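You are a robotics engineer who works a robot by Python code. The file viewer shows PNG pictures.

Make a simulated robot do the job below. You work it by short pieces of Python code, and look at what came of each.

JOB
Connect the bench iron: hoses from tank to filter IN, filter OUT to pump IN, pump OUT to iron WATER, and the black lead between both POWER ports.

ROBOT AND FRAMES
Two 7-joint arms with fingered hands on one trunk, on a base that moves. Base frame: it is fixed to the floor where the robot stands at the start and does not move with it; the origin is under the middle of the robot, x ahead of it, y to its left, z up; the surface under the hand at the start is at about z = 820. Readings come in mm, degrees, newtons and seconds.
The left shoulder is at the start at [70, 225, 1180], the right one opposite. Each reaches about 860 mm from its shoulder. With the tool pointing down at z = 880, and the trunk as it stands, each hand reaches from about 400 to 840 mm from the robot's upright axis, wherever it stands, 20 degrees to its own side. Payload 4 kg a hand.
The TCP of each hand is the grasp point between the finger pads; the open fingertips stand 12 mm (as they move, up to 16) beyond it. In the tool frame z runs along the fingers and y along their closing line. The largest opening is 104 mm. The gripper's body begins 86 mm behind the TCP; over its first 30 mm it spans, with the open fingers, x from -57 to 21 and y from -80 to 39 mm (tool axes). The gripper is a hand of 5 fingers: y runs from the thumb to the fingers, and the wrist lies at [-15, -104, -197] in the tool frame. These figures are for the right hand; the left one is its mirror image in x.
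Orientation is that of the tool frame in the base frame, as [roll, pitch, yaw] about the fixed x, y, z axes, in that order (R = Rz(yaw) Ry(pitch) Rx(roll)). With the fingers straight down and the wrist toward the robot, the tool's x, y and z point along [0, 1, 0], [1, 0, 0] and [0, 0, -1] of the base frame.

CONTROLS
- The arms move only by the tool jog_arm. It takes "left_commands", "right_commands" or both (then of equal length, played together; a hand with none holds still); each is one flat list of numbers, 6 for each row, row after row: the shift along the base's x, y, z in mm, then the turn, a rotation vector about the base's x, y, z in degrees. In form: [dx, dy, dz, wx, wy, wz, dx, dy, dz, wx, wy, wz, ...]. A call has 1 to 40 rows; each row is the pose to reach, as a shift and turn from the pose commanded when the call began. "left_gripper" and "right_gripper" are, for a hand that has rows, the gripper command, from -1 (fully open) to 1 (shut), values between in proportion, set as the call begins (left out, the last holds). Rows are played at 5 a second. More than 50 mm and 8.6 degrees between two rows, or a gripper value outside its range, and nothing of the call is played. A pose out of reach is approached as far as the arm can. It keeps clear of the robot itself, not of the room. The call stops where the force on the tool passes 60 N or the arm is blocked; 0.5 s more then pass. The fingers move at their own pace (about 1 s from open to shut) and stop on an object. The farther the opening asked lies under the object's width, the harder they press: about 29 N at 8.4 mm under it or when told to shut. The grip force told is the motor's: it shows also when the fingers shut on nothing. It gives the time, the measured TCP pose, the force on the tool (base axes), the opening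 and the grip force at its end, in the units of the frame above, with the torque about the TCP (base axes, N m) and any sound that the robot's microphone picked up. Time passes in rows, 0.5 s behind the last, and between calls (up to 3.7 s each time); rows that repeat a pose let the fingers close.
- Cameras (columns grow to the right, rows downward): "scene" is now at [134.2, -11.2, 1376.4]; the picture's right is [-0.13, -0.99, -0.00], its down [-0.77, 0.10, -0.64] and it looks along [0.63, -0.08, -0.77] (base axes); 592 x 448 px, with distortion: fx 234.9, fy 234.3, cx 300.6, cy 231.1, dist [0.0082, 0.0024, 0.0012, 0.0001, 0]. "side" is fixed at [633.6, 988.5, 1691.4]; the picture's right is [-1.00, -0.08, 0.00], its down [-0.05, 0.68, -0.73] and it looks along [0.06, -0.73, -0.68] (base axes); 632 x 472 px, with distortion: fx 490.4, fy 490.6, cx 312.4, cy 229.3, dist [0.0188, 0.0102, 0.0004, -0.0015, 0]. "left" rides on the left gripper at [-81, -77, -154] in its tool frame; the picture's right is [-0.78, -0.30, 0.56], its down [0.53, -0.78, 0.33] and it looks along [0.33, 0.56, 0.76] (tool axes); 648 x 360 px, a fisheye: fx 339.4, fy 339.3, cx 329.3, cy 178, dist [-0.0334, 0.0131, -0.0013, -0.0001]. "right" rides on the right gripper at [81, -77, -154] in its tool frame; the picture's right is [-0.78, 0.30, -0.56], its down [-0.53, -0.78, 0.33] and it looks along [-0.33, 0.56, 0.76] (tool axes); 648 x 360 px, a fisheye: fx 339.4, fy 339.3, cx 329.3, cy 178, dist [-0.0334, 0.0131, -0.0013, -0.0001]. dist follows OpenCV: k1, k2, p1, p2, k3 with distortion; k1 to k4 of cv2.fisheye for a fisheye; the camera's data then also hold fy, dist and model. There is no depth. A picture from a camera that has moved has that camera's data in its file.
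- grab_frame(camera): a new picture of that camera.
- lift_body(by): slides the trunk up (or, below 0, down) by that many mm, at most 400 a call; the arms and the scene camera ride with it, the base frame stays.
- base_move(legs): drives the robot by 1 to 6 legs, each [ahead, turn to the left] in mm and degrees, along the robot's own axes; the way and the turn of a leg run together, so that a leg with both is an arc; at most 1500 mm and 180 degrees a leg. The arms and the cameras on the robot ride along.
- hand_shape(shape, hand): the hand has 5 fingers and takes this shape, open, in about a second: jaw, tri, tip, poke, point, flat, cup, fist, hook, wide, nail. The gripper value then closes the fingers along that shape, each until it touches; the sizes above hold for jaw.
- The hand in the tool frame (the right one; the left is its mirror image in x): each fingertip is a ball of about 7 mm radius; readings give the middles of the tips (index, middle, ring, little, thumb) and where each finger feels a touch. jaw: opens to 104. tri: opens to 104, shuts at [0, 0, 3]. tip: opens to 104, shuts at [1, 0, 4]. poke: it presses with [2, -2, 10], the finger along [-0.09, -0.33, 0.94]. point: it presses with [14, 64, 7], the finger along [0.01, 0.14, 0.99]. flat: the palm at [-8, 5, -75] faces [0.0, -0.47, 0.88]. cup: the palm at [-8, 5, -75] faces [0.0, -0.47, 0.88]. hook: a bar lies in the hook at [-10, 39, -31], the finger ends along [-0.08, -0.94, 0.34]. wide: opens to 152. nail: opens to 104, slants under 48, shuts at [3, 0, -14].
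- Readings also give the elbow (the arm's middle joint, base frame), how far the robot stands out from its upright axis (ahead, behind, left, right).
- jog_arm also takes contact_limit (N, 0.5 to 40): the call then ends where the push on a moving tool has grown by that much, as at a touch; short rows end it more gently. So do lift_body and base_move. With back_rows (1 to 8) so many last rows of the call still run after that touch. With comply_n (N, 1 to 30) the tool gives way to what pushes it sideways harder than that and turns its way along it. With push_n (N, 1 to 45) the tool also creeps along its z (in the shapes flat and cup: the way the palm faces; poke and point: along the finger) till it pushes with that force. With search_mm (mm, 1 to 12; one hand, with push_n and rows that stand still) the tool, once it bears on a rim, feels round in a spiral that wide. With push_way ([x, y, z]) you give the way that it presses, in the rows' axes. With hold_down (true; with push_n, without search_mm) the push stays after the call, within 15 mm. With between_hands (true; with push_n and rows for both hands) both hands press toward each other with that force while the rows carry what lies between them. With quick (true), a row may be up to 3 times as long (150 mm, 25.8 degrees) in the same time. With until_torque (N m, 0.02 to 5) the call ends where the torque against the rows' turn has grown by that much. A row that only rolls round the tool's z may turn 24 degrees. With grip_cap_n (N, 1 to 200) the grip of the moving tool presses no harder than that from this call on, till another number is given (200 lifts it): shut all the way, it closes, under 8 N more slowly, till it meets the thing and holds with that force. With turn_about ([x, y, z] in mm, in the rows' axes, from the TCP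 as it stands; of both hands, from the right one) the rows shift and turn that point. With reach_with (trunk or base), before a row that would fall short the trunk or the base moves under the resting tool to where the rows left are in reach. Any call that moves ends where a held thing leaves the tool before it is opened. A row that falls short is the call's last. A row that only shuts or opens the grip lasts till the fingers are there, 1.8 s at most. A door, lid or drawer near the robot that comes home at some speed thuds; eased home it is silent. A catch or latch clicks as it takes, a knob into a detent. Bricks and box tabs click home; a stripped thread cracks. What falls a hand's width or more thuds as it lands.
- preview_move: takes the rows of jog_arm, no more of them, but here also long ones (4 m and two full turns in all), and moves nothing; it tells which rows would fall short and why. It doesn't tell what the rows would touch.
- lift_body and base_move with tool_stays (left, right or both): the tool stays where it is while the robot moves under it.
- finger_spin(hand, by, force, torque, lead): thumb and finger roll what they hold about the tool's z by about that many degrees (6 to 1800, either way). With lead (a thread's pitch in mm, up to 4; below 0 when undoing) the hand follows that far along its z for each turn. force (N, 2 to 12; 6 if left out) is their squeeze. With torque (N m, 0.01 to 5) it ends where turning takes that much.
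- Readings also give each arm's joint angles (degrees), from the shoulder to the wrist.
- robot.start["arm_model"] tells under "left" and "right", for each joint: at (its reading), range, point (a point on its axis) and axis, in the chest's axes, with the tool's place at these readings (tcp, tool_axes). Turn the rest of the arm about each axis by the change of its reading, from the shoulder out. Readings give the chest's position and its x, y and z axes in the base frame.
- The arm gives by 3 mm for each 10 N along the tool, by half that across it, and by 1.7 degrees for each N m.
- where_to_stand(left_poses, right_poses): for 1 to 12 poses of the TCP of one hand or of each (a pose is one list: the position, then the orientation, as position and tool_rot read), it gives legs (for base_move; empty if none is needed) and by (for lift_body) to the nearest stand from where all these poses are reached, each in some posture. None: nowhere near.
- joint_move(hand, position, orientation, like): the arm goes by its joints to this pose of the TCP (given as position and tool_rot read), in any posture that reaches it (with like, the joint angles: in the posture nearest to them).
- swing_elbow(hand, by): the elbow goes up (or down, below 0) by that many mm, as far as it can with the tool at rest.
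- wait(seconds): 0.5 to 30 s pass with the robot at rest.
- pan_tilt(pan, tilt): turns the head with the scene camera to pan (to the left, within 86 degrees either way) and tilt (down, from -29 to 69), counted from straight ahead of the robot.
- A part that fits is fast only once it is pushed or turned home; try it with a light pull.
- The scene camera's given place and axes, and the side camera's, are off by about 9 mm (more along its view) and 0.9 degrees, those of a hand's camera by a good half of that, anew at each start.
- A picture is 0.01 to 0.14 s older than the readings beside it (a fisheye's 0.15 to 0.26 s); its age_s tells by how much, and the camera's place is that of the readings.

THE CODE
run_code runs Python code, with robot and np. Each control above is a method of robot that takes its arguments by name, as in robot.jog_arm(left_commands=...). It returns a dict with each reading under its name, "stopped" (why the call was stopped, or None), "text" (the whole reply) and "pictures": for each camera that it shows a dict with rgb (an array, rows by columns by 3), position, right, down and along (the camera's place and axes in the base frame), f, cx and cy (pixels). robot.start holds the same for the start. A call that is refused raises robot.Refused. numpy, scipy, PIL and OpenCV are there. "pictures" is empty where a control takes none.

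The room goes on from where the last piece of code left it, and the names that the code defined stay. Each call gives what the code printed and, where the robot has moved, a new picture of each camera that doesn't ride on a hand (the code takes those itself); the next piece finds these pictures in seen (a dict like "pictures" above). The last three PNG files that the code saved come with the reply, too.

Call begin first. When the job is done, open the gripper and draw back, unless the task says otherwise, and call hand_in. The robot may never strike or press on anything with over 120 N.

Request:
begin()

```text
The code runs in /workdir/runs/start0.
clock: 0.0
left_position: [530.5, 68.6, 1109.7]
left_tool_rot: [179.9, 0.0, 90.1]
left_contact_force: [-0.9, -0.7, -0.4]
left_ft_torque: [0.01, -0.04, -0.04]
left_gripper_width: 103.8
left_finger_force: 0.1
left_shape: jaw
left_fingertips: [[-5.7, 58.4, 2.9], [10.1, 58.2, 4.1], [27.7, 59.6, 0.1], [43.0, 57.3, -19.1], [0.0, -58.7, 2.0]]
left_joint angles: [77.0, 20.8, -50.3, 109.2, 47.6, -115.2, 61.5]
left_elbow: [378.7, 325.7, 1119.2]
right_position: [435.3, -265.0, 1176.6]
right_tool_rot: [-179.9, -0.1, 90.0]
right_contact_force: [-0.5, 0.7, -0.3]
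right_ft_torque: [0.02, 0.0, -0.01]
right_gripper_width: 103.6
right_finger_force: 0.1
right_shape: jaw
right_fingertips: [[6.6, 58.3, 3.2], [-10.6, 59.0, 2.9], [-28.3, 58.4, -0.4], [-43.0, 57.1, -19.2], [0.3, -59.1, 1.4]]
right_joint angles: [80.0, 57.2, -33.8, 125.5, -102.1, 114.4, -126.4]
right_elbow: [258.3, -496.7, 1162.9]
trunk travel left (down, up): [-675.0, 265.0]
robot x, y, heading: [0.5, -0.1, -0.0]
stands out: [607.0, 270.0, 401.0, 576.0]
chest position: [0.5, 0.0, 1179.3]
chest axes: [[1.0, 0.0, -0.0002], [0.0, 1.0, 0.0001], [0.0002, -0.0001, 1.0]]
head pan, tilt: [-7.5, 50.6]
at 0 s; pictures: scene, side
```

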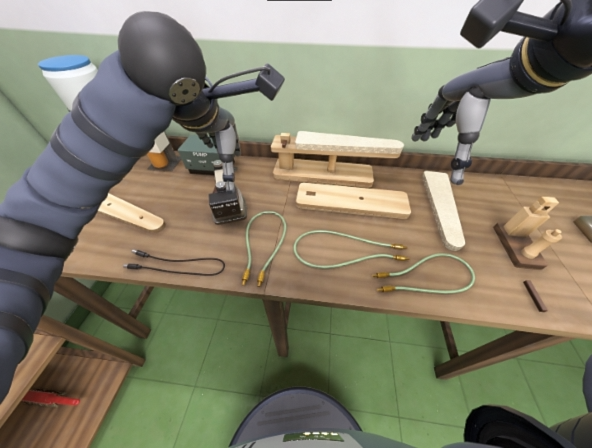

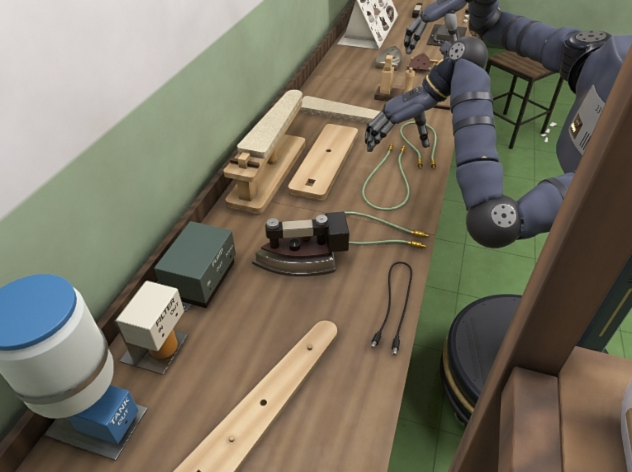

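```python
import numpy as np, cv2
from PIL import Image
print(robot.start.keys())
print(robot.start['arm_model'])
print(robot.start['text'])
for c in ['left','right','scene']:
    r=robot.grab_frame(camera=c)
    p=r['pictures'][c]
    print({k:v for k,v in p.items() if k!='rgb'})
    Image.fromarray(p['rgb']).resize((p['rgb'].shape[1]*2,p['rgb'].shape[0]*2),Image.LANCZOS).save(c+'.png')
```

```text
dict_keys(['stopped', 'text', 'clock', 'left_position', 'left_tool_rot', 'left_contact_force', 'left_ft_torque', 'left_gripper_width', 'left_finger_force', 'left_shape', 'left_fingertips', 'left_joint angles', 'left_elbow', 'right_position', 'right_tool_rot', 'right_contact_force', 'right_ft_torque', 'right_gripper_width', 'right_finger_force', 'right_shape', 'right_fingertips', 'right_joint angles', 'right_elbow', 'trunk travel left (down, up)', 'robot x, y, heading', 'stands out', 'chest position', 'chest axes', 'head pan, tilt', 'pictures', 'arm_model'])
{'left': {'at': [76.95, 20.83, -50.27, 109.2, 47.58, -115.17, 61.55], 'range': [[-66.0, 170.0], [-23.0, 147.0], [-147.0, 147.0], [2.0, 144.0], [-164.0, 164.0], [-115.0, 115.0], [-172.0, 172.0]], 'point': [[69.8, 155.1, 0.1], [69.8, 225.1, 0.1], [159.9, 260.3, -20.8], [378.5, 328.1, -58.3], [407.1, 251.1, 0.8], [425.8, 83.4, 127.2], [458.9, 83.4, 83.3]], 'axis': [[0.0, -1.0, 0.0001], [0.2256, 0.0001, 0.9742], [-0.9106, -0.3556, 0.2109], [0.048, -0.5975, -0.8004], [-0.0883, 0.7957, -0.5993], [-0.7021, -0.4765, -0.5292], [-0.602, 0.0001, 0.7985]], 'slides': [False, False, False, False, False, False, False], 'tcp': [530.2, 68.4, -70.1], 'tool_axes': [[0.0, 1.0, -0.0001], [1.0, 0.0, 0.0002], [0.0002, -0.0001, -1.0]]}, 'right': {'at': [80.03, 57.21, -33.77, 125.49, -102.13, 114.43, -126.37], 'range': [[-66.0, 170.0], [-23.0, 147.0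], [-147.0, 147.0], [2.0, 144.0], [-164.0, 164.0], [-115.0, 115.0], [-172.0, 172.0]], 'point': [[69.8, -154.9, 0.1], [69.8, -224.9, 0.1], [122.6, -308.1, -9.2], [257.9, -496.3, -16.0], [291.6, -433.8, 56.0], [330.0, -279.2, 194.1], [363.1, -279.2, 150.2]], 'axis': [[0.0, -1.0, 0.0001], [-0.1729, -0.0001, -0.9849], [0.5333, -0.8407, -0.0936], [-0.5922, -0.4501, 0.6684], [0.1822, 0.7332, 0.6552], [-0.643, 0.593, -0.4847], [0.6019, -0.0001, -0.7986]], 'slides': [False, False, False, False, False, False, False], 'tcp': [434.5, -264.2, -3.1], 'tool_axes': [[0.0, 1.0, -0.0001], [1.0, 0.0, 0.0001], [0.0001, -0.0001, -1.0]]}}
clock: 0.0
left_position: [530.5, 68.6, 1109.7]
left_tool_rot: [179.9, 0.0, 90.1]
left_contact_force: [-0.9, -0.7, -0.4]
left_ft_torque: [0.01, -0.04, -0.04]
left_gripper_width: 103.8
left_finger_force: 0.1
left_shape: jaw
left_fingertips: [[-5.7, 58.4, 2.9], [10.1, 58.2, 4.1], [27.7, 59.6, 0.1], [43.0, 57.3, -19.1], [0.0, -58.7, 2.0]]
left_joint angles: [77.0, 20.8, -50.3, 109.2, 47.6, -115.2, 61.5]
left_elbow: [378.7, 325.7, 1119.2]
right_position: [435.3, -265.0, 1176.6]
right_tool_rot: [-179.9, -0.1, 90.0]
right_contact_force: [-0.5, 0.7, -0.3]
right_ft_torque: [0.02, 0.0, -0.01]
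right_gripper_width: 103.6
right_finger_force: 0.1
right_shape: jaw
right_fingertips: [[6.6, 58.3, 3.2], [-10.6, 59.0, 2.9], [-28.3, 58.4, -0.4], [-43.0, 57.1, -19.2], [0.3, -59.1, 1.4]]
right_joint angles: [80.0, 57.2, -33.8, 125.5, -102.1, 114.4, -126.4]
right_elbow: [258.3, -496.7, 1162.9]
trunk travel left (down, up): [-675.0, 265.0]
robot x, y, heading: [0.5, -0.1, -0.0]
stands out: [607.0, 270.0, 401.0, 576.0]
chest position: [0.5, 0.0, 1179.3]
chest axes: [[1.0, 0.0, -0.0002], [0.0, 1.0, 0.0001], [0.0002, -0.0001, 1.0]]
head pan, tilt: [-7.5, 50.6]
{'position': array([ 452.7,  -14. , 1263.6]), 'right': array([-0.2963, -0.7761, -0.5566]), 'down': array([-0.7767,  0.5349, -0.3325]), 'along': array([ 0.5558,  0.3339, -0.7613]), 'f': 339.4, 'cx': 329.3, 'cy': 178.0, 'fy': 339.3, 'dist': array([-0.0334,  0.0131, -0.0013, -0.0001]), 'model': 'fisheye', 'age_s': 0.213}
{'position': array([ 356.9, -182.4, 1331.8]), 'right': array([ 0.2966, -0.776 ,  0.5566]), 'down': array([-0.7778, -0.5344, -0.3308]), 'along': array([ 0.5541, -0.3347, -0.7622]), 'f': 339.4, 'cx': 329.3, 'cy': 178.0, 'fy': 339.3, 'dist': array([-0.0334,  0.0131, -0.0013, -0.0001]), 'model': 'fisheye', 'age_s': 0.195}
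{'position': array([ 134.2,  -11.2, 1376.4]), 'right': array([-1.307e-01, -9.914e-01, -1.000e-04]), 'down': array([-0.7657,  0.101 , -0.6352]), 'along': array([ 0.6298, -0.083 , -0.7723]), 'f': 234.9, 'cx': 300.6, 'cy': 231.1, 'fy': 234.3, 'dist': array([0.0082, 0.0024, 0.0012, 0.0001, 0.    ]), 'model': 'radial', 'age_s': 0.033}
at 0 s; pictures: left.png, right.png, scene.png
```

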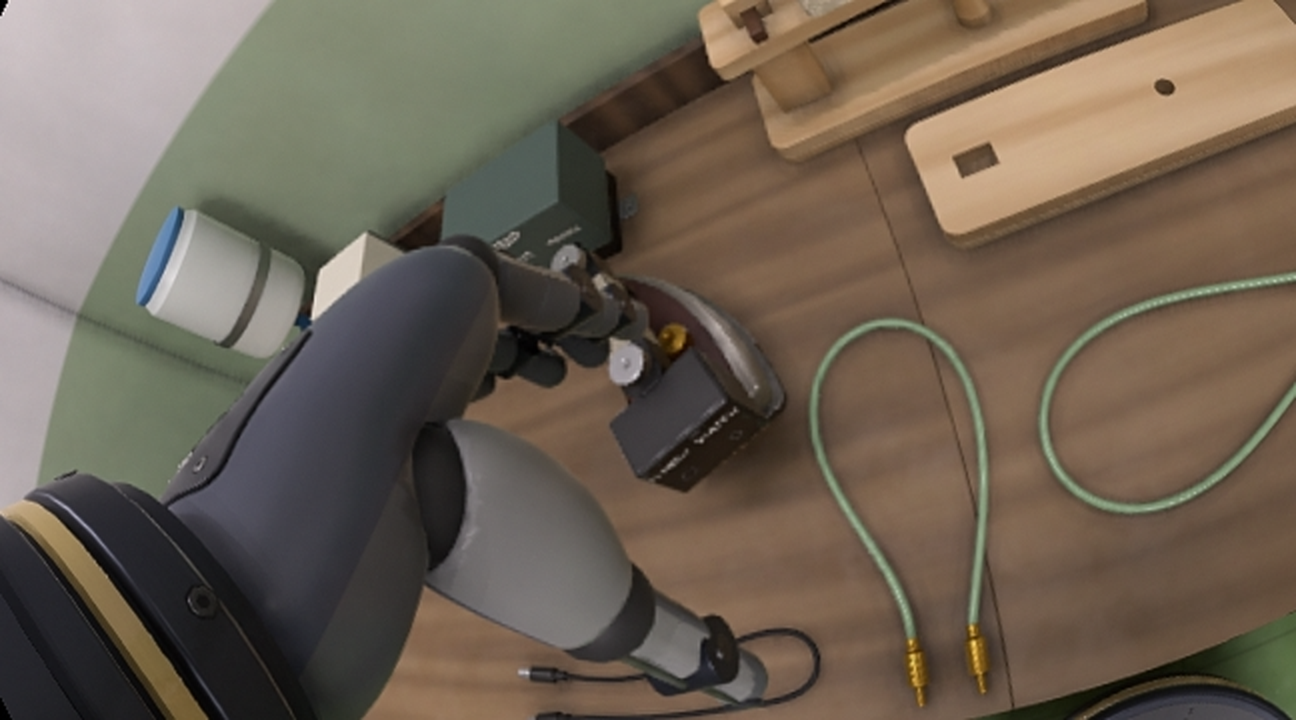

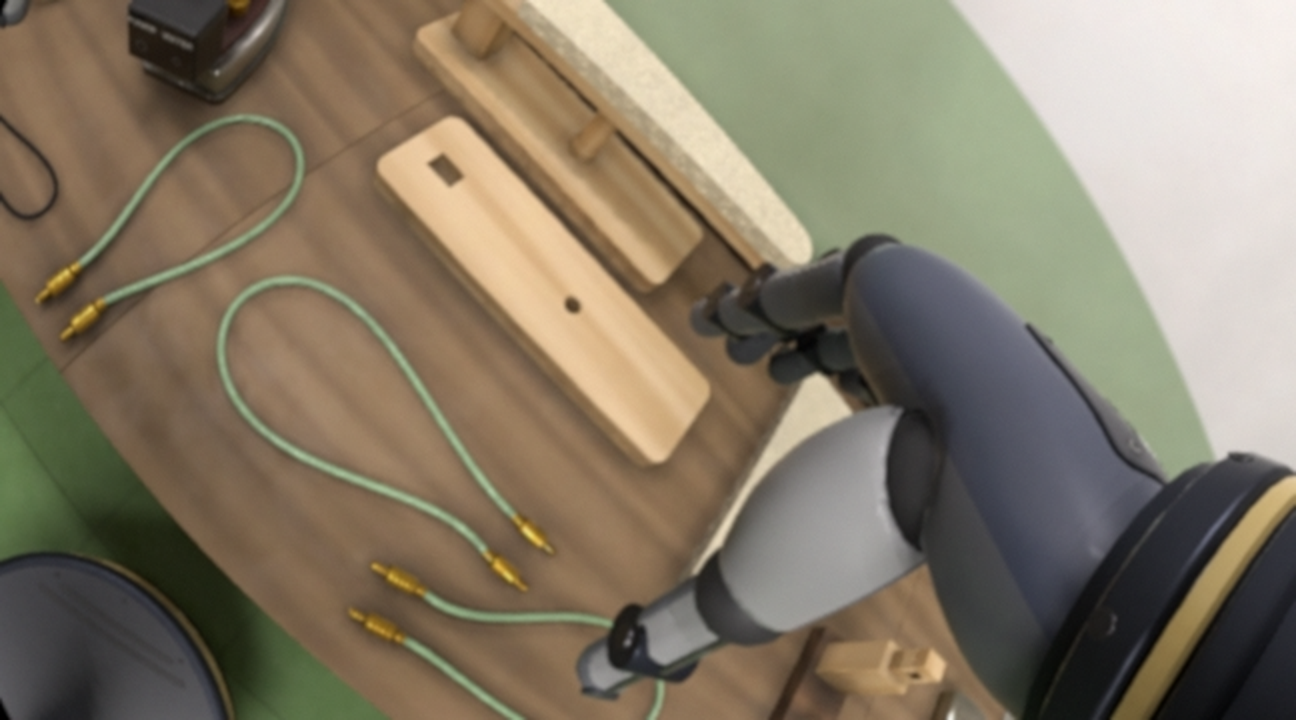

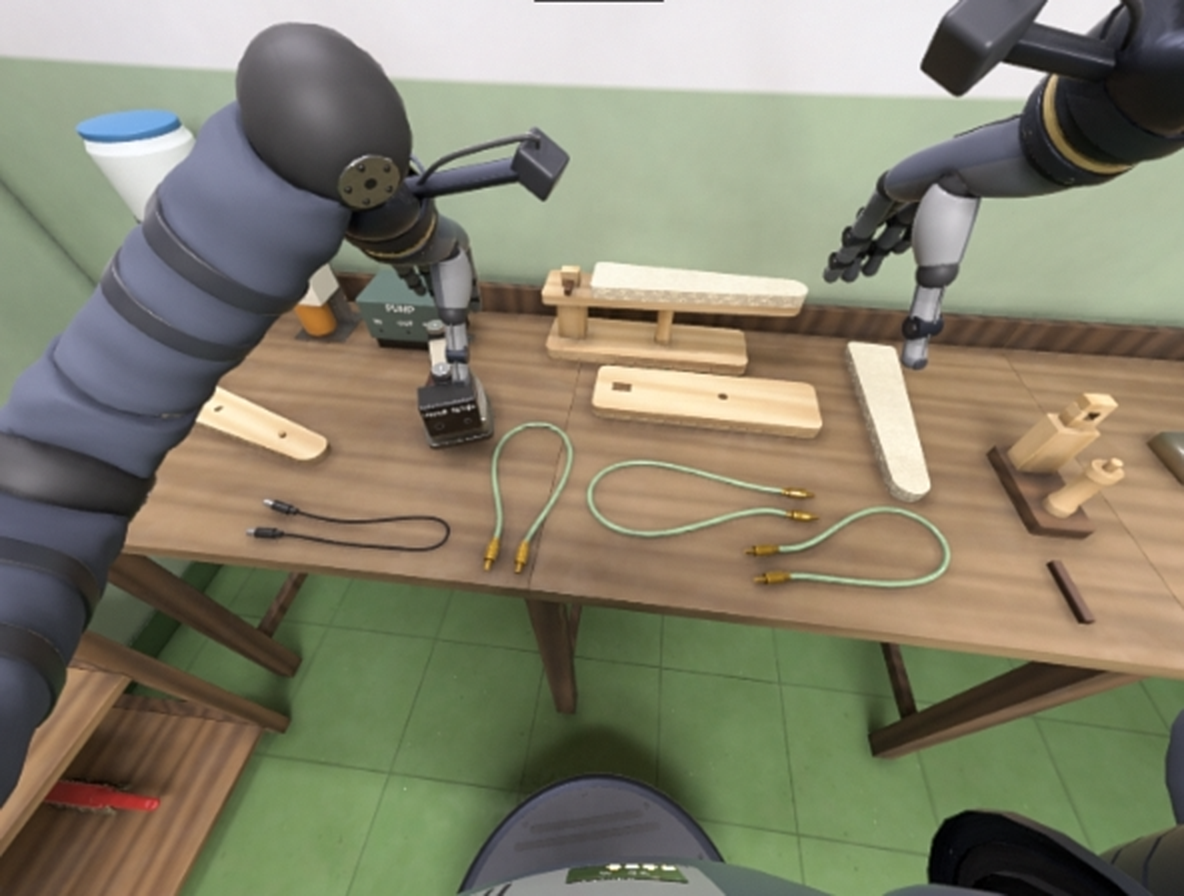

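```python
from scipy.spatial.transform import Rotation as Rot
import pickle, time
np.set_printoptions(precision=1,suppress=True,linewidth=160)
def Kof(p): return np.array([[p['f'],0,p['cx']],[0,p.get('fy',p['f']),p['cy']],[0,0,1.]])
def Rc(p): 
    M=np.array([p['right'],p['down'],p['along']]).T
    u,s,vt=np.linalg.svd(M); return u@vt
def rayc(p,u,v):
    pt=np.array([[[u,v]]],float)
    if p.get('model')=='fisheye': n=cv2.fisheye.undistortPoints(pt,Kof(p),np.array(p['dist']))[0,0]
    else: n=cv2.undistortPoints(pt,Kof(p),np.array(p['dist']))[0,0]
    d=np.array([n[0],n[1],1]); return d/np.linalg.norm(d)
def ray(p,u,v): return np.array(p['position']), Rc(p)@rayc(p,u,v)
def onz(p,u,v,z=820):
    o,d=ray(p,u,v); return o+d*(z-o[2])/d[2]
def onplane(p,u,v,P0,n):
    o,d=ray(p,u,v); return o+d*((np.array(P0)-o)@n)/(d@n)
def proj(p,P):
    P=np.atleast_2d(np.array(P,float)); Q=(P-p['position'])@Rc(p)
    if p.get('model')=='fisheye':
        r=np.hypot(Q[:,0],Q[:,1]); th=np.arctan2(r,Q[:,2]); k=p['dist']
        td=th*(1+k[0]*th**2+k[1]*th**4+k[2]*th**6+k[3]*th**8)
        s=td/np.maximum(r,1e-9)
        return np.stack([p['f']*Q[:,0]*s+p['cx'],p['fy']*Q[:,1]*s+p['cy']],1)
    return cv2.projectPoints(Q,np.zeros(3),np.zeros(3),Kof(p),np.array(p['dist']))[0][:,0]
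def tri(obs):
    A=np.zeros((3,3));b=np.zeros(3)
    for p,u,v in obs:
        o,d=ray(p,u,v); M=np.eye(3)-np.outer(d,d);A+=M;b+=M@o
    X=np.linalg.solve(A,b)
    res=[np.linalg.norm(np.cross(X-ray(p,u,v)[0],ray(p,u,v)[1])) for p,u,v in obs]
    return X,np.array(res)
def crop(p,x0,y0,x1,y1,s,name,grid=True,marks=None,gamma=1.0):
    im=p['rgb'] if isinstance(p,dict) else p
    x0=max(0,int(x0));y0=max(0,int(y0));x1=min(im.shape[1],int(x1));y1=min(im.shape[0],int(y1))
    c=cv2.resize(np.ascontiguousarray(im[y0:y1,x0:x1]),None,fx=s,fy=s,interpolation=cv2.INTER_CUBIC)
    if gamma!=1.0: c=(255*(c/255.)**gamma).astype(np.uint8)
    if grid:
        st=10 if s>=5 else (20 if s>=3 else 50)
        for x in range((x0+st-1)//st*st,x1,st):
            X=int((x-x0+.5)*s); cv2.line(c,(X,0),(X,8),(255,255,0),1); cv2.putText(c,str(x),(X-10,20),0,.35,(255,255,0),1)
        for y in range((y0+st-1)//st*st,y1,st):
            Y=int((y-y0+.5)*s); cv2.line(c,(0,Y),(8,Y),(255,255,0),1); cv2.putText(c,str(y),(10,Y+4),0,.35,(255,255,0),1)
    if marks is not None:
        for m in marks:
            cv2.drawMarker(c,(int((m[0]-x0+.5)*s),int((m[1]-y0+.5)*s)),(255,0,0),cv2.MARKER_CROSS,9,1)
    if name: Image.fromarray(c).save(name)
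    return c
def grab(c):
    global last
    r=robot.grab_frame(camera=c); p=r['pictures'][c]; return p
S0=robot.start['pictures']['scene']; D0=robot.start['pictures']['side']
for n,(u,v) in dict(h1a=(246,276),h1b=(261,278),h2a=(398,246),h2b=(400,258),h3a=(382,275),h3b=(386,289),la=(141,254),lb=(133,266),iron=(228,222),pump=(205,174),filt=(158,168),edge1=(100,279),edge2=(500,327),back=(250,157)).items():
    print(n,onz(S0,u,v))
for n,(u,v) in dict(h1a=(418,245),h1b=(420,234),la=(377,339),lb=(396,345),pump1=(207,307),pump2=(235,257),filt=(165,374),tank=(115,462),tank2=(146,408),iron1=(335,272),iron2=(253,263)).items():
    print(n,onz(D0,u,v))
crop(D0,0,180,360,472,4,'a.png')
crop(S0,100,120,340,310,5,'b.png')
```

```text
h1a [453.9  92.5 820. ]
h1b [442.8  53.3 820. ]
h2a [ 495.2 -344.6  820. ]
h2b [ 454.9 -333.9  820. ]
h3a [ 409.9 -265.4  820. ]
h3b [ 370.1 -261.4  820. ]
la [564.1 387.5 820. ]
lb [525.9 397.2 820. ]
iron [655.2 152.  820. ]
pump [917.6 255.  820. ]
filt [980.5 441.9 820. ]
edge1 [496.2 469.2 820. ]
edge2 [ 248.  -484.4  820. ]
back [1010.7   84.8  820. ]
h1a [437.9  94.3 820. ]
h1b [429.6  53.4 820. ]
la [545.6 383.2 820. ]
lb [506.5 394.8 820. ]
pump1 [920.9 328.4 820. ]
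pump2 [888.9 171.9 820. ]
filt [964.  497.3 820. ]
tank [998.3 667.3 820. ]
tank2 [977.9 568.7 820. ]
iron1 [642.1 201.9 820. ]
iron2 [841.6 188.4 820. ]
at 0 s; pictures: a.png, b.png
```

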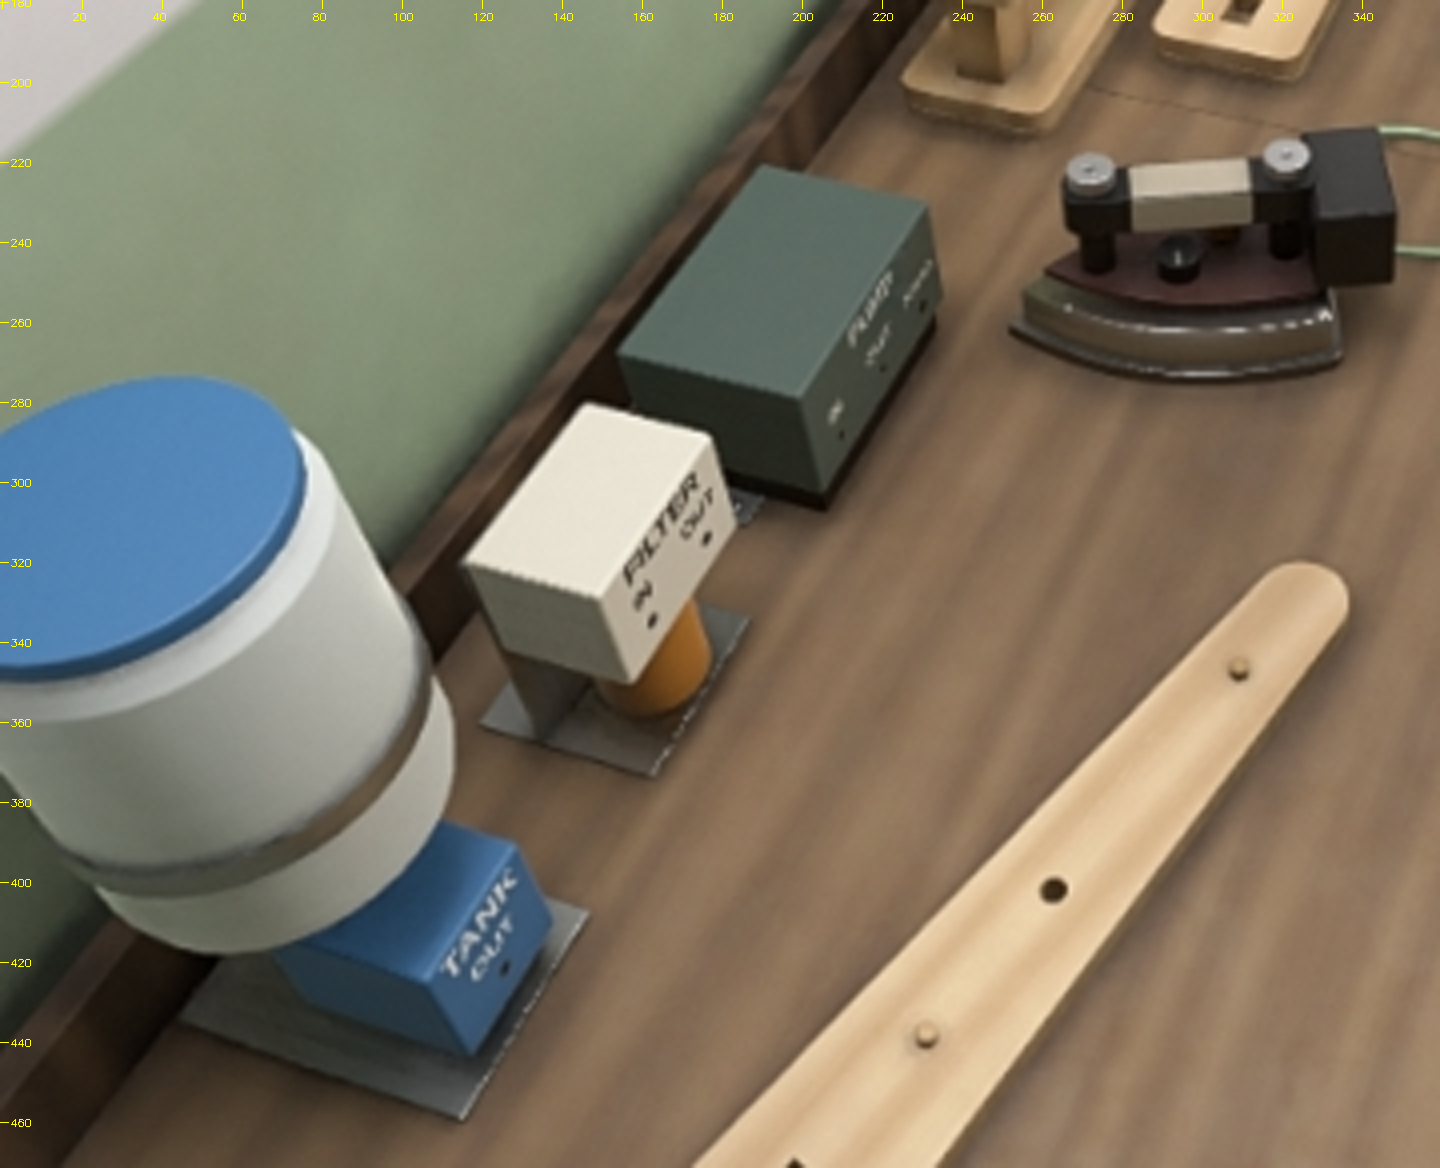

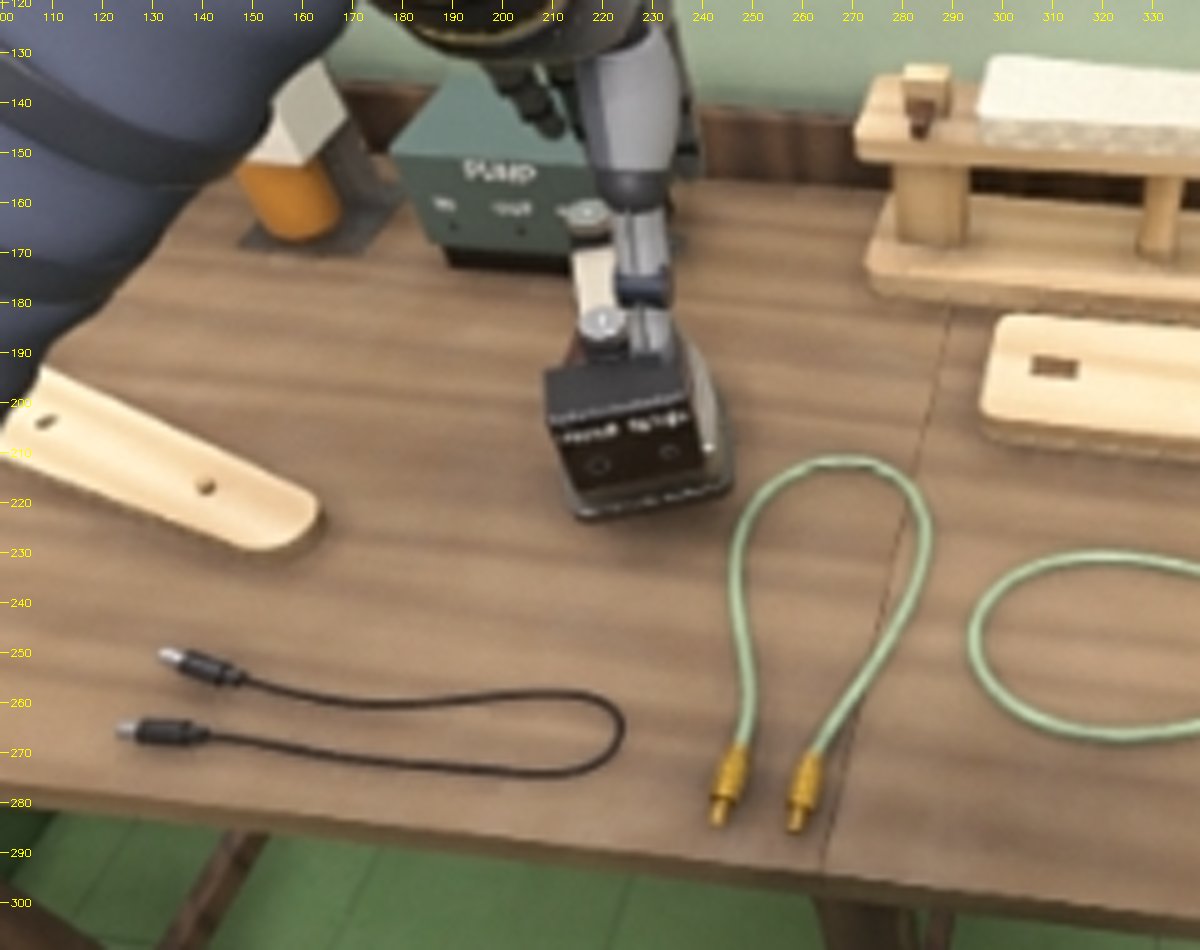

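```python
pics={}
for nm,(pa,ti) in dict(l=(70,45),r=(-70,45),m=(25,45)).items():
    r=robot.pan_tilt(pan=pa,tilt=ti)
    p=grab('scene'); pics[nm]=p
    crop(p,0,0,592,448,2,nm+'.png')
```

```text
at 7 s; pictures: scene, side, l.png, r.png, m.png
```

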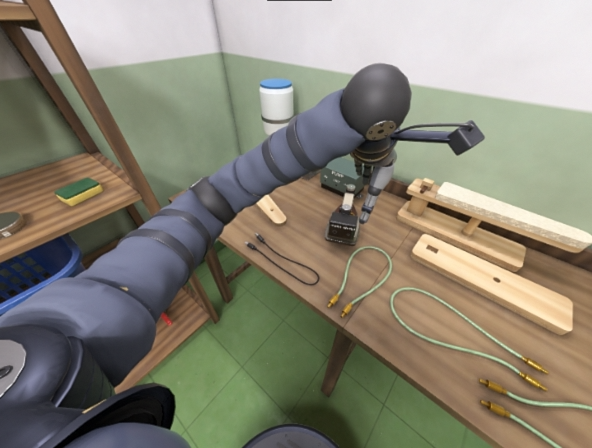

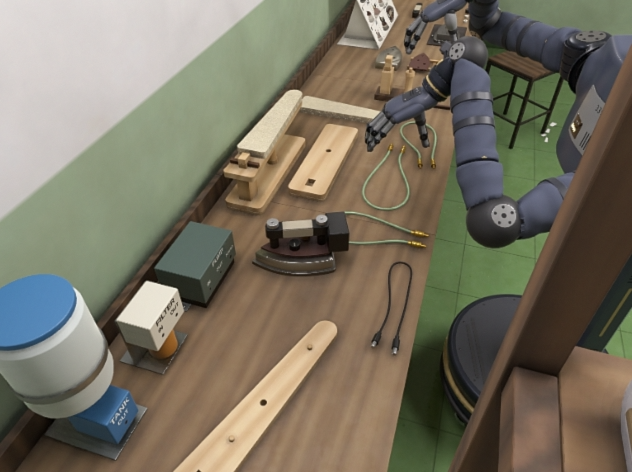

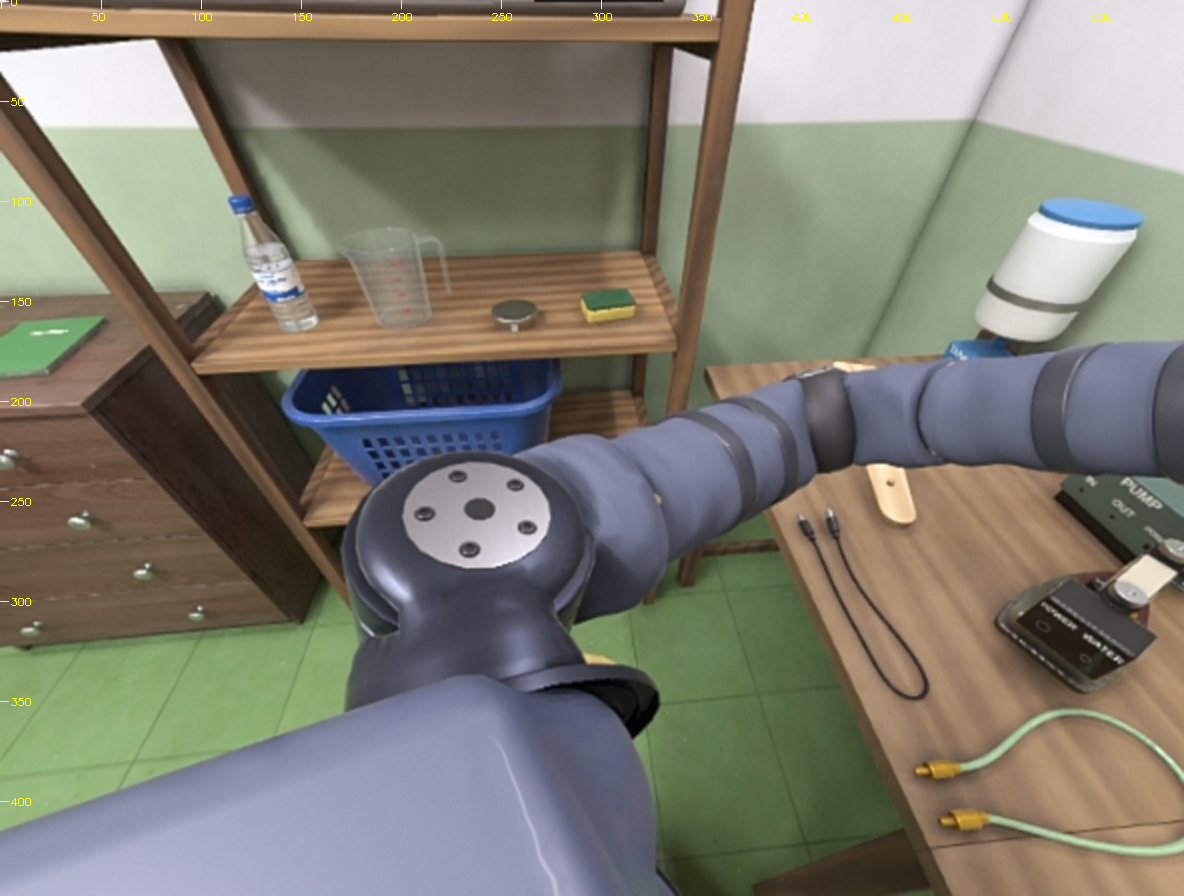

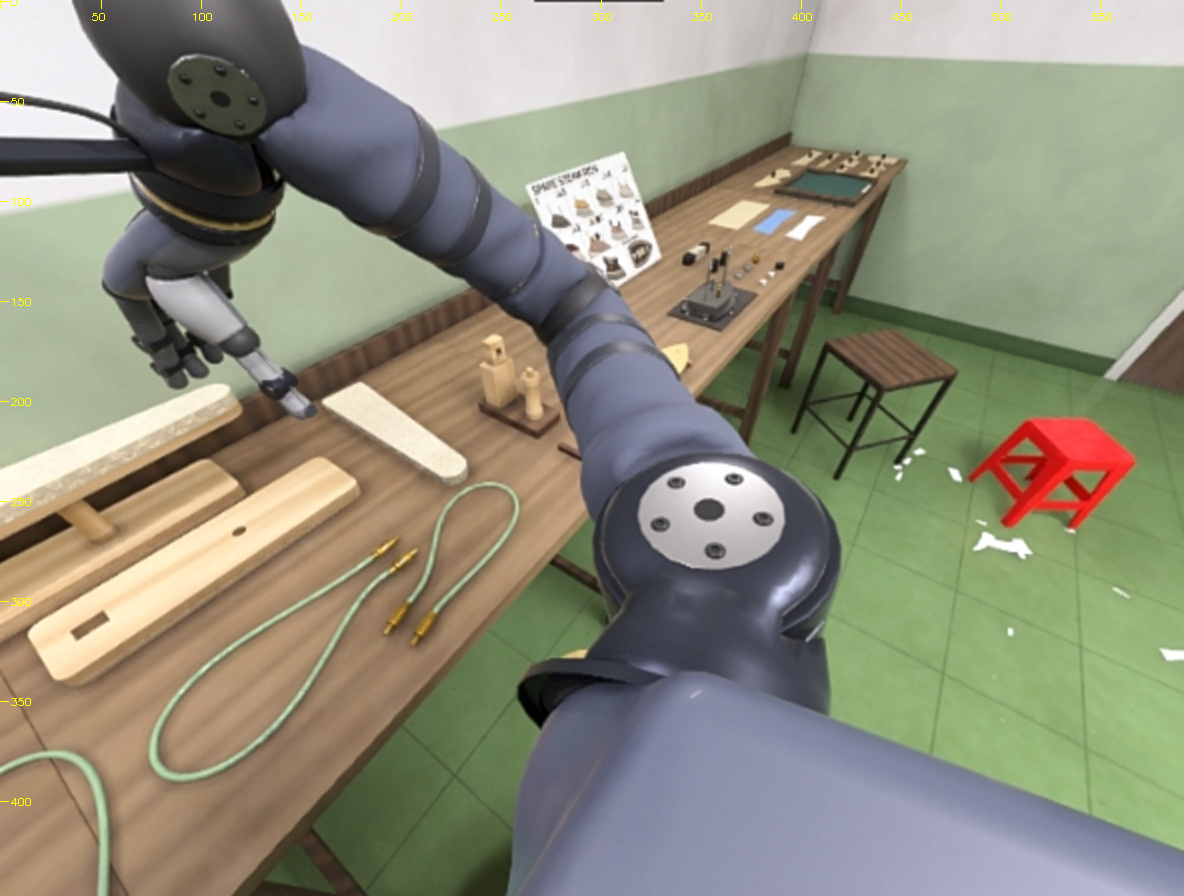

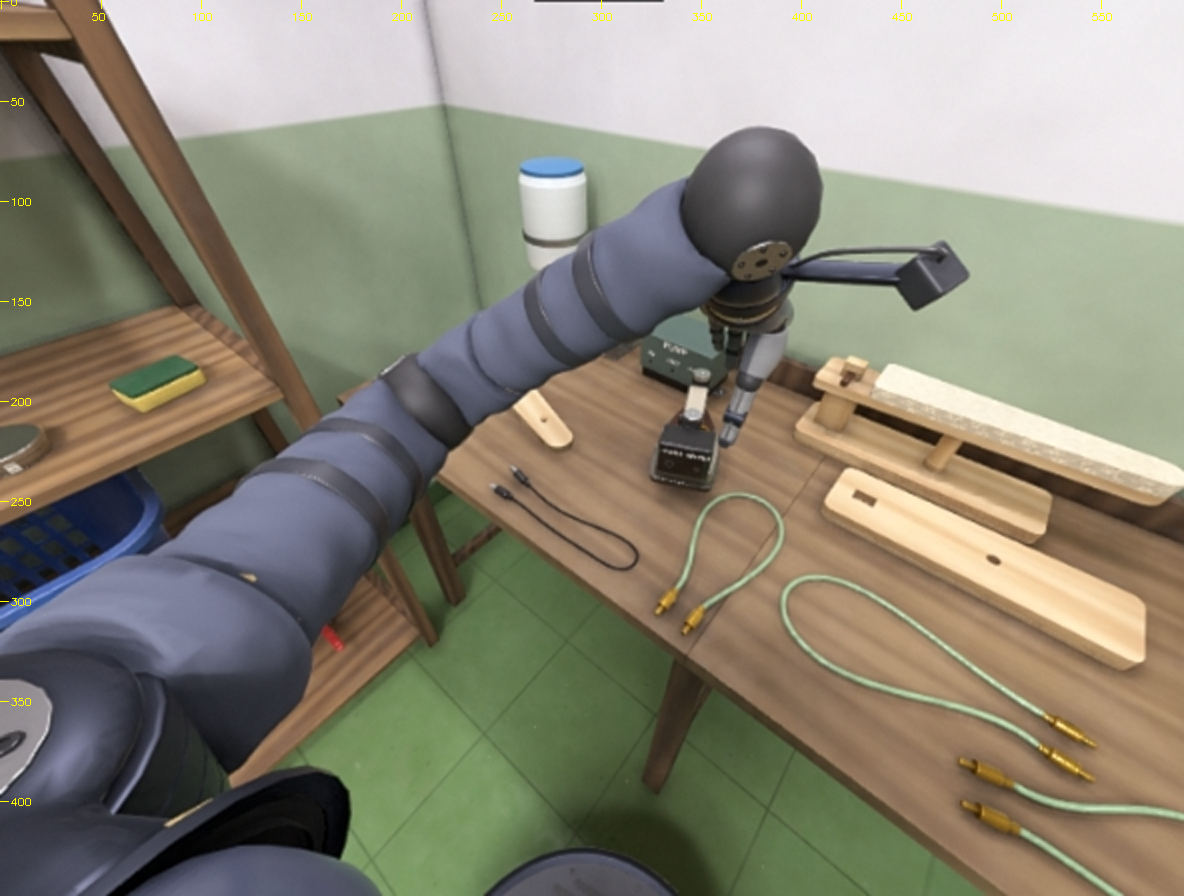

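```python
pm=pics['m'];pl=pics['l']
print('post foot',onz(pm,217,321,0),onz(pl,325,301,0))
print('shelf corner',tri([(pm,141,198),(pl,338,175)]))
print('table leg',onz(pm,228,301,0),onz(pm,329,395,0),onz(S0,283,355,0))
print('table corner',onz(pl,353,184),onz(pm,169,198))
def show(r,h):
    print(h,'pos',np.array(r[h+'_position']),'rot',np.array(r[h+'_tool_rot']),'F',np.array(r[h+'_contact_force']),'T',r[h+'_ft_torque'],'w',r[h+'_gripper_width'],'gf',r[h+'_finger_force'],'stop',r['stopped'])
ims=[]
for sh in ['tri','tip','nail']:
    r=robot.hand_shape(shape=sh,hand='left'); print(sh,'open',r['left_fingertips'],r['left_gripper_width'])
    r=robot.jog_arm(left_commands=[0]*6*5,left_gripper=0.7); print(sh,'0.7',r['left_fingertips'],r['left_gripper_width'])
    p=grab('left'); ims.append(p['rgb'])
    r=robot.jog_arm(left_commands=[0]*6*5,left_gripper=-1)
print(r['text'])
Image.fromarray(np.vstack(ims)).save('a.png')
```

```text
post foot [483.1 755.9   0. ] [484.7 737.2   0. ]
shelf corner (array([441.7, 700.8, 959.5]), array([4.1, 4.1]))
table leg [617.5 777.3   0. ] [418.3  18.    0. ] [428.2  43.8   0. ]
table corner [581.7 808.2 820. ] [595.2 827.4 820. ]
tri open [[-7.2, 57.9, 2.5], [9.0, 58.9, 4.3], [25.0, -7.7, -49.9], [37.1, -8.8, -54.9], [-0.2, -59.8, 2.6]] 102.3
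tri 0.7 [[-8.1, 13.5, 3.2], [9.2, 14.1, 4.5], [25.3, -7.8, -55.2], [36.0, -7.8, -62.6], [-0.5, -16.2, 2.7]] 15.0
tip open [[0.3, 55.9, 3.6], [8.8, -2.7, -45.7], [25.3, -7.8, -55.2], [36.0, -7.8, -62.6], [0.0, -60.2, 1.5]] 95.7
tip 0.7 [[-0.5, 14.6, 4.8], [8.7, -4.5, -47.9], [25.3, -7.8, -55.2], [36.0, -7.8, -62.6], [-0.2, -16.1, 2.8]] 12.7
nail open [[-0.6, 58.6, 1.6], [8.7, -4.5, -47.9], [25.3, -7.8, -55.2], [36.0, -7.8, -62.6], [-0.3, -60.1, 1.2]] 97.8
nail 0.7 [[-3.1, 14.9, -14.2], [8.4, -4.6, -46.8], [25.3, -7.8, -55.2], [36.3, -8.9, -60.5], [-3.0, -15.9, -15.6]] 16.4
clock: 31.5
left_position: [530.5, 68.6, 1109.7]
left_tool_rot: [179.9, 0.0, 90.1]
left_contact_force: [-0.5, 0.5, -1.1]
left_mean force: [-0.01, 0.1, -0.13]
left_ft_torque: [0.0, -0.02, 0.02]
left_gripper_width: 101.9
left_finger_force: 0.0
left_shape: nail
left_fingertips: [[-0.5, 59.4, 1.8], [8.4, -4.6, -46.8], [25.3, -7.8, -55.2], [36.3, -8.9, -60.5], [0.4, -58.9, 2.0]]
left_joint angles: [77.0, 20.8, -50.3, 109.2, 47.6, -115.2, 61.5]
left_elbow: [378.7, 325.7, 1119.2]
right_position: [435.2, -265.0, 1176.6]
right_tool_rot: [-179.9, -0.1, 90.0]
right_contact_force: [-0.5, 0.0, -0.6]
right_mean force: [-0.15, -0.22, 0.06]
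right_ft_torque: [-0.01, -0.03, -0.05]
right_gripper_width: 103.6
right_finger_force: 0.0
right_shape: jaw
right_fingertips: [[6.6, 58.3, 3.2], [-10.6, 59.0, 2.9], [-28.3, 58.4, -0.4], [-43.0, 57.1, -19.2], [0.3, -59.1, 1.4]]
right_joint angles: [80.0, 57.2, -33.8, 125.5, -102.1, 114.4, -126.4]
right_elbow: [258.3, -496.7, 1162.9]
left joints allow a turn about the tool's z of: [180.0, -130.0]
trunk travel left (down, up): [-675.0, 265.0]
robot x, y, heading: [0.5, -0.1, -0.0]
stands out: [599.0, 270.0, 401.0, 576.0]
chest position: [0.5, 0.0, 1179.3]
chest axes: [[1.0, 0.0, -0.0002], [0.0, 1.0, 0.0001], [0.0002, -0.0001, 1.0]]
head pan, tilt: [24.9, 44.9]
at 32 s; pictures: scene, side, a.png
```

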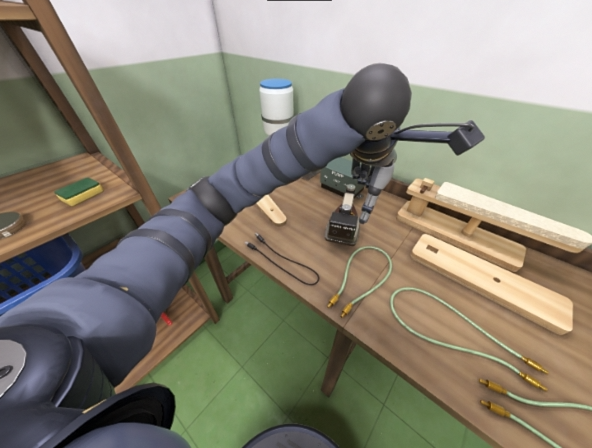

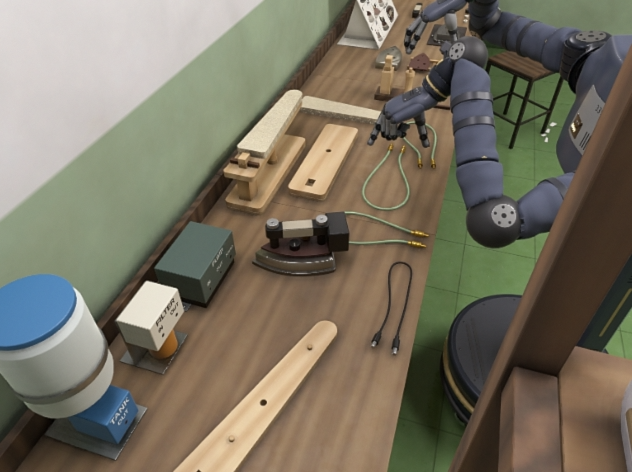

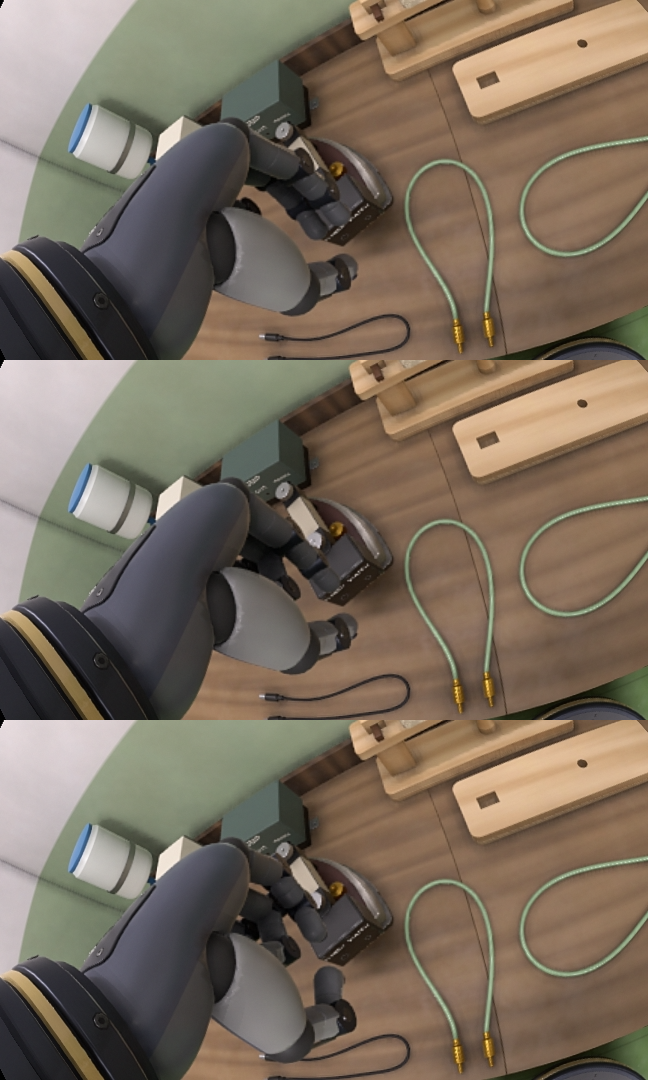

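```python
from scipy.optimize import least_squares
AM=robot.start['arm_model']
def fk(h,q,pts=False):
    m=AM[h]; R=np.eye(3); t=np.zeros(3); P=[]
    for i in range(7):
        a=np.array(m['axis'][i]);a=a/np.linalg.norm(a); p=np.array(m['point'][i])
        P.append(R@p+t)
        Ri=Rot.from_rotvec(a*np.radians(q[i]-m['at'][i])).as_matrix()
        t=t+R@(p-Ri@p); R=R@Ri
    pos=R@np.array(m['tcp'])+t; Rt=R@np.array(m['tool_axes']).T
    return (pos,Rt,np.array(P)) if pts else (pos,Rt)
def RZ(d): return Rot.from_euler('z',d,degrees=True).as_matrix()
def RV(v): return Rot.from_rotvec(np.array(v,float),degrees=True).as_matrix()
def rpy(R): return Rot.from_matrix(R).as_euler('xyz',degrees=True)
def fromrpy(a): return Rot.from_euler('xyz',a,degrees=True).as_matrix()
def pose(r,h): return np.array(r[h+'_position'],float),fromrpy(r[h+'_tool_rot'])
def ik(h,P,R,chest,q0=None,n=12,w=0.02):
    cp,cR=chest; Pl=cR.T@(np.array(P)-cp); Rl=cR.T@R
    rg=np.array(AM[h]['range']); out=[]
    rng=np.random.default_rng(0)
    for k in range(n if q0 is None else 1):
        qs=np.clip(np.array(q0,float),rg[:,0]+1,rg[:,1]-1) if q0 is not None else rg[:,0]+(rg[:,1]-rg[:,0])*rng.uniform(.15,.85,7)
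        qref=qs if q0 is not None else rg.mean(1)
        def f(q):
            p,Rr=fk(h,q); return np.r_[p-Pl,200*Rot.from_matrix(Rr@Rl.T).as_rotvec(),w*(q-qref)]
        s=least_squares(f,qs,bounds=(rg[:,0],rg[:,1]),max_nfev=60)
        e=np.linalg.norm(s.fun[:6])
        mar=np.min(np.minimum(s.x-rg[:,0],rg[:,1]-s.x))
        if not any(np.abs(s.x-o[0]).max()<8 for o in out): out.append((s.x,e,mar,cR@fk(h,s.x,True)[2][3]+cp))
    out.sort(key=lambda o:(o[1]>2,-o[2]))
    return out
def chest_of(r): return np.array(r['chest position']),np.array(r['chest axes']).T
def state():
    global ST
    ST=robot.grab_frame(camera='scene'); return ST
r=state(); print(r.keys())
ANG=-14.6
U=RZ(ANG)@np.array([1.,0,0]); V=RZ(ANG)@np.array([0,1.,0]); Z=np.array([0,0,1.])
def uv(P): P=np.array(P); return np.array([P@U,P@V,P[2]])
def W(u,v,z): return u*U+v*V+z*Z
print('post',uv([460,720,0]),'legs',uv([617,777,0]),uv([423,30,0]))
for n,P in dict(h1a=[446,93,820],h2a=[495,-345,820],h3a=[410,-265,820],la=[555,385,820],iron=[642,202,820],pump1=[921,328,820],pump2=[889,172,820],filt=[964,497,820],tank=[998,667,820],tank2=[978,569,820]).items(): print(n,uv(P))
```

```text
dict_keys(['stopped', 'text', 'taken', 'pictures'])
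post [263.7 812.7   0. ] legs [401.2 907.4   0. ] [401.8 135.7   0. ]
h1a [408.2 202.4 820. ]
h2a [ 566.  -209.1  820. ]
h3a [ 463.6 -153.1  820. ]
la [440.  512.5 820. ]
iron [570.4 357.3 820. ]
pump1 [808.6 549.6 820. ]
pump2 [816.9 390.5 820. ]
filt [807.6 723.9 820. ]
tank [797.6 897.  820. ]
tank2 [803.  797.2 820. ]
at 32 s; pictures: none, as the robot has not moved
```

```python
def gripR(h,d,roll=0,tilt=0):
    # d: stem direction; roll>0 leans the wrist to the right of d ; tilt>0 leans the wrist back from the stem
    d=np.array(d,float); d/=np.linalg.norm(d)
    z=-Z-(-Z@d)*d; z/=np.linalg.norm(z)
    z=RV(d*roll)@z
    x=d if h=='right' else -d
    R=np.array([x,np.cross(z,x),z]).T
    if tilt: R=RV(np.cross(z,d)*tilt)@R
    return R
print(gripR('left',U,30)@np.array([15,-104,-197]), U,V)
def stand(u,v,hd,z): return W(u,v,z),RZ(ANG+hd)
tests=[('tankL0','left',W(770,850,865),gripR('left',U,0)),('tankL30','left',W(770,850,865),gripR('left',U,30)),
('finL','left',W(775,700,945),gripR('left',U,0)),('foutL','left',W(775,650,945),gripR('left',U,0)),
('pinL','left',W(780,525,865),gripR('left',U,0)),('ppowL','left',W(780,420,865),gripR('left',U,0)),
('ppowR','right',W(780,420,865),gripR('right',U,0)),('pinR30','right',W(780,525,865),gripR('right',U,30)),
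('ironL','left',W(520,320,895),gripR('left',U,0)),('ironR','right',W(520,300,895),gripR('right',U,0)),
('h1L','left',W(410,202,828),gripR('left',-U,0)),('h1R','right',W(410,165,828),gripR('right',-U,0)),
('h2R','right',W(566,-209,828),gripR('right',-V,0)),('h3R','right',W(463,-153,828),gripR('right',V,0)),('h3L','left',W(463,-153,828),gripR('left',V,0)),('leadL','left',W(440,512,828),gripR('left',V,0))]
for st in [(130,350,0,1130)]:
    print(st)
    for n,h,P,R in tests:
        o=ik(h,P,R,stand(*st),n=6)
        print(n,[(np.round(x[0]).astype(int).tolist(),round(x[1]),round(x[2]),np.round(uv(x[3])).tolist()) for x in o[:2]])
```

```text
[ -62.  -178.7  118.6] [ 1.  -0.3  0. ] [0.3 1.  0. ]
(130, 350, 0, 1130)
tankL0 [([64, -3, 47, 56, -73, -81, 52], 0, 20, [503.0, 575.0, 999.0]), ([74, 43, -71, 56, 40, -97, 99], 0, 18, [447.0, 786.0, 1067.0])]
tankL30 [([48, 15, -10, 57, -50, -95, 77], 0, 20, [449.0, 655.0, 929.0]), ([51, -6, 31, 57, -89, -75, 70], 0, 17, [468.0, 552.0, 938.0])]
finL [([72, -23, 50, 65, 89, 89, -126], 0, 0, [498.0, 460.0, 1045.0]), ([60, 0, 3, 65, -45, -115, 65], 0, 0, [495.0, 578.0, 981.0])]
foutL [([60, -7, 6, 65, -53, -115, 65], 0, 0, [493.0, 534.0, 983.0]), ([66, -23, 36, 65, 98, 99, -122], 0, 0, [488.0, 457.0, 1020.0])]
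pinL [([57, -23, 13, 53, 116, 107, -98], 0, 0, [467.0, 450.0, 980.0]), ([56, -14, -6, 53, -43, -115, 88], 0, 0, [478.0, 494.0, 970.0])]
ppowL [([66, -22, -12, 33, -34, -114, 104], 0, 1, [486.0, 447.0, 1025.0]), ([74, -11, -59, 32, 22, -115, 120], 0, 0, [511.0, 494.0, 1054.0])]
ppowR [([83, -23, -90, 24, 58, -103, 133], 41, 0, [494.0, 272.0, 1096.0]), ([87, -23, 147, 2, 20, 94, -69], 107, 0, [506.0, 244.0, 1096.0])]
pinR30 [([85, -23, -90, 23, 81, -84, 136], 37, 0, [495.0, 272.0, 1105.0]), ([44, -23, -32, 68, 164, 99, -57], 120, 0, [419.0, 264.0, 925.0])]
ironL [([127, -22, -130, 92, 132, -81, 172], 0, 0, [447.0, 438.0, 1301.0]), ([-1, -23, -48, 116, 112, 115, -89], 115, 0, [209.0, 432.0, 832.0])]
ironR [([131, -13, -136, 106, 128, -74, 172], 0, 0, [448.0, 213.0, 1330.0]), ([75, -23, 147, 144, -164, 115, 116], 334, 0, [494.0, 244.0, 1037.0])]
h1L [([60, 9, -86, 118, 53, -67, 16], 0, 26, [486.0, 606.0, 967.0]), ([93, 3, -113, 118, -123, 37, -139], 0, 26, [530.0, 575.0, 1142.0])]
h1R [([23, 77, -45, 140, -92, 56, 141], 0, 4, [248.0, -193.0, 1054.0]), ([120, -23, 147, 130, -96, -77, -172], 49, 0, [476.0, 244.0, 1268.0])]
h2R [([87, 7, 108, 58, 50, 91, -60], 0, 24, [525.0, 67.0, 1110.0]), ([76, 62, -88, 58, -93, 115, -4], 0, 0, [369.0, -156.0, 1089.0])]
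h3R [([95, 8, 114, 121, -54, -92, -135], 0, 23, [524.0, 63.0, 1151.0]), ([25, 117, -70, 121, 51, -7, 48], 0, 23, [150.0, -177.0, 1255.0])]
h3L [([68, -23, -90, 63, -75, 53, 80], 200, 0, [475.0, 428.0, 1021.0]), ([93, -23, -123, 70, -164, -30, -152], 236, 0, [497.0, 431.0, 1137.0])]
leadL [([70, 44, -86, 117, -72, 98, 75], 0, 17, [437.0, 788.0, 1043.0]), ([-66, 147, 41, 120, -48, 63, 55], 15, 0, [465.0, 744.0, 1232.0])]
at 32 s; pictures: none, as the robot has not moved
```

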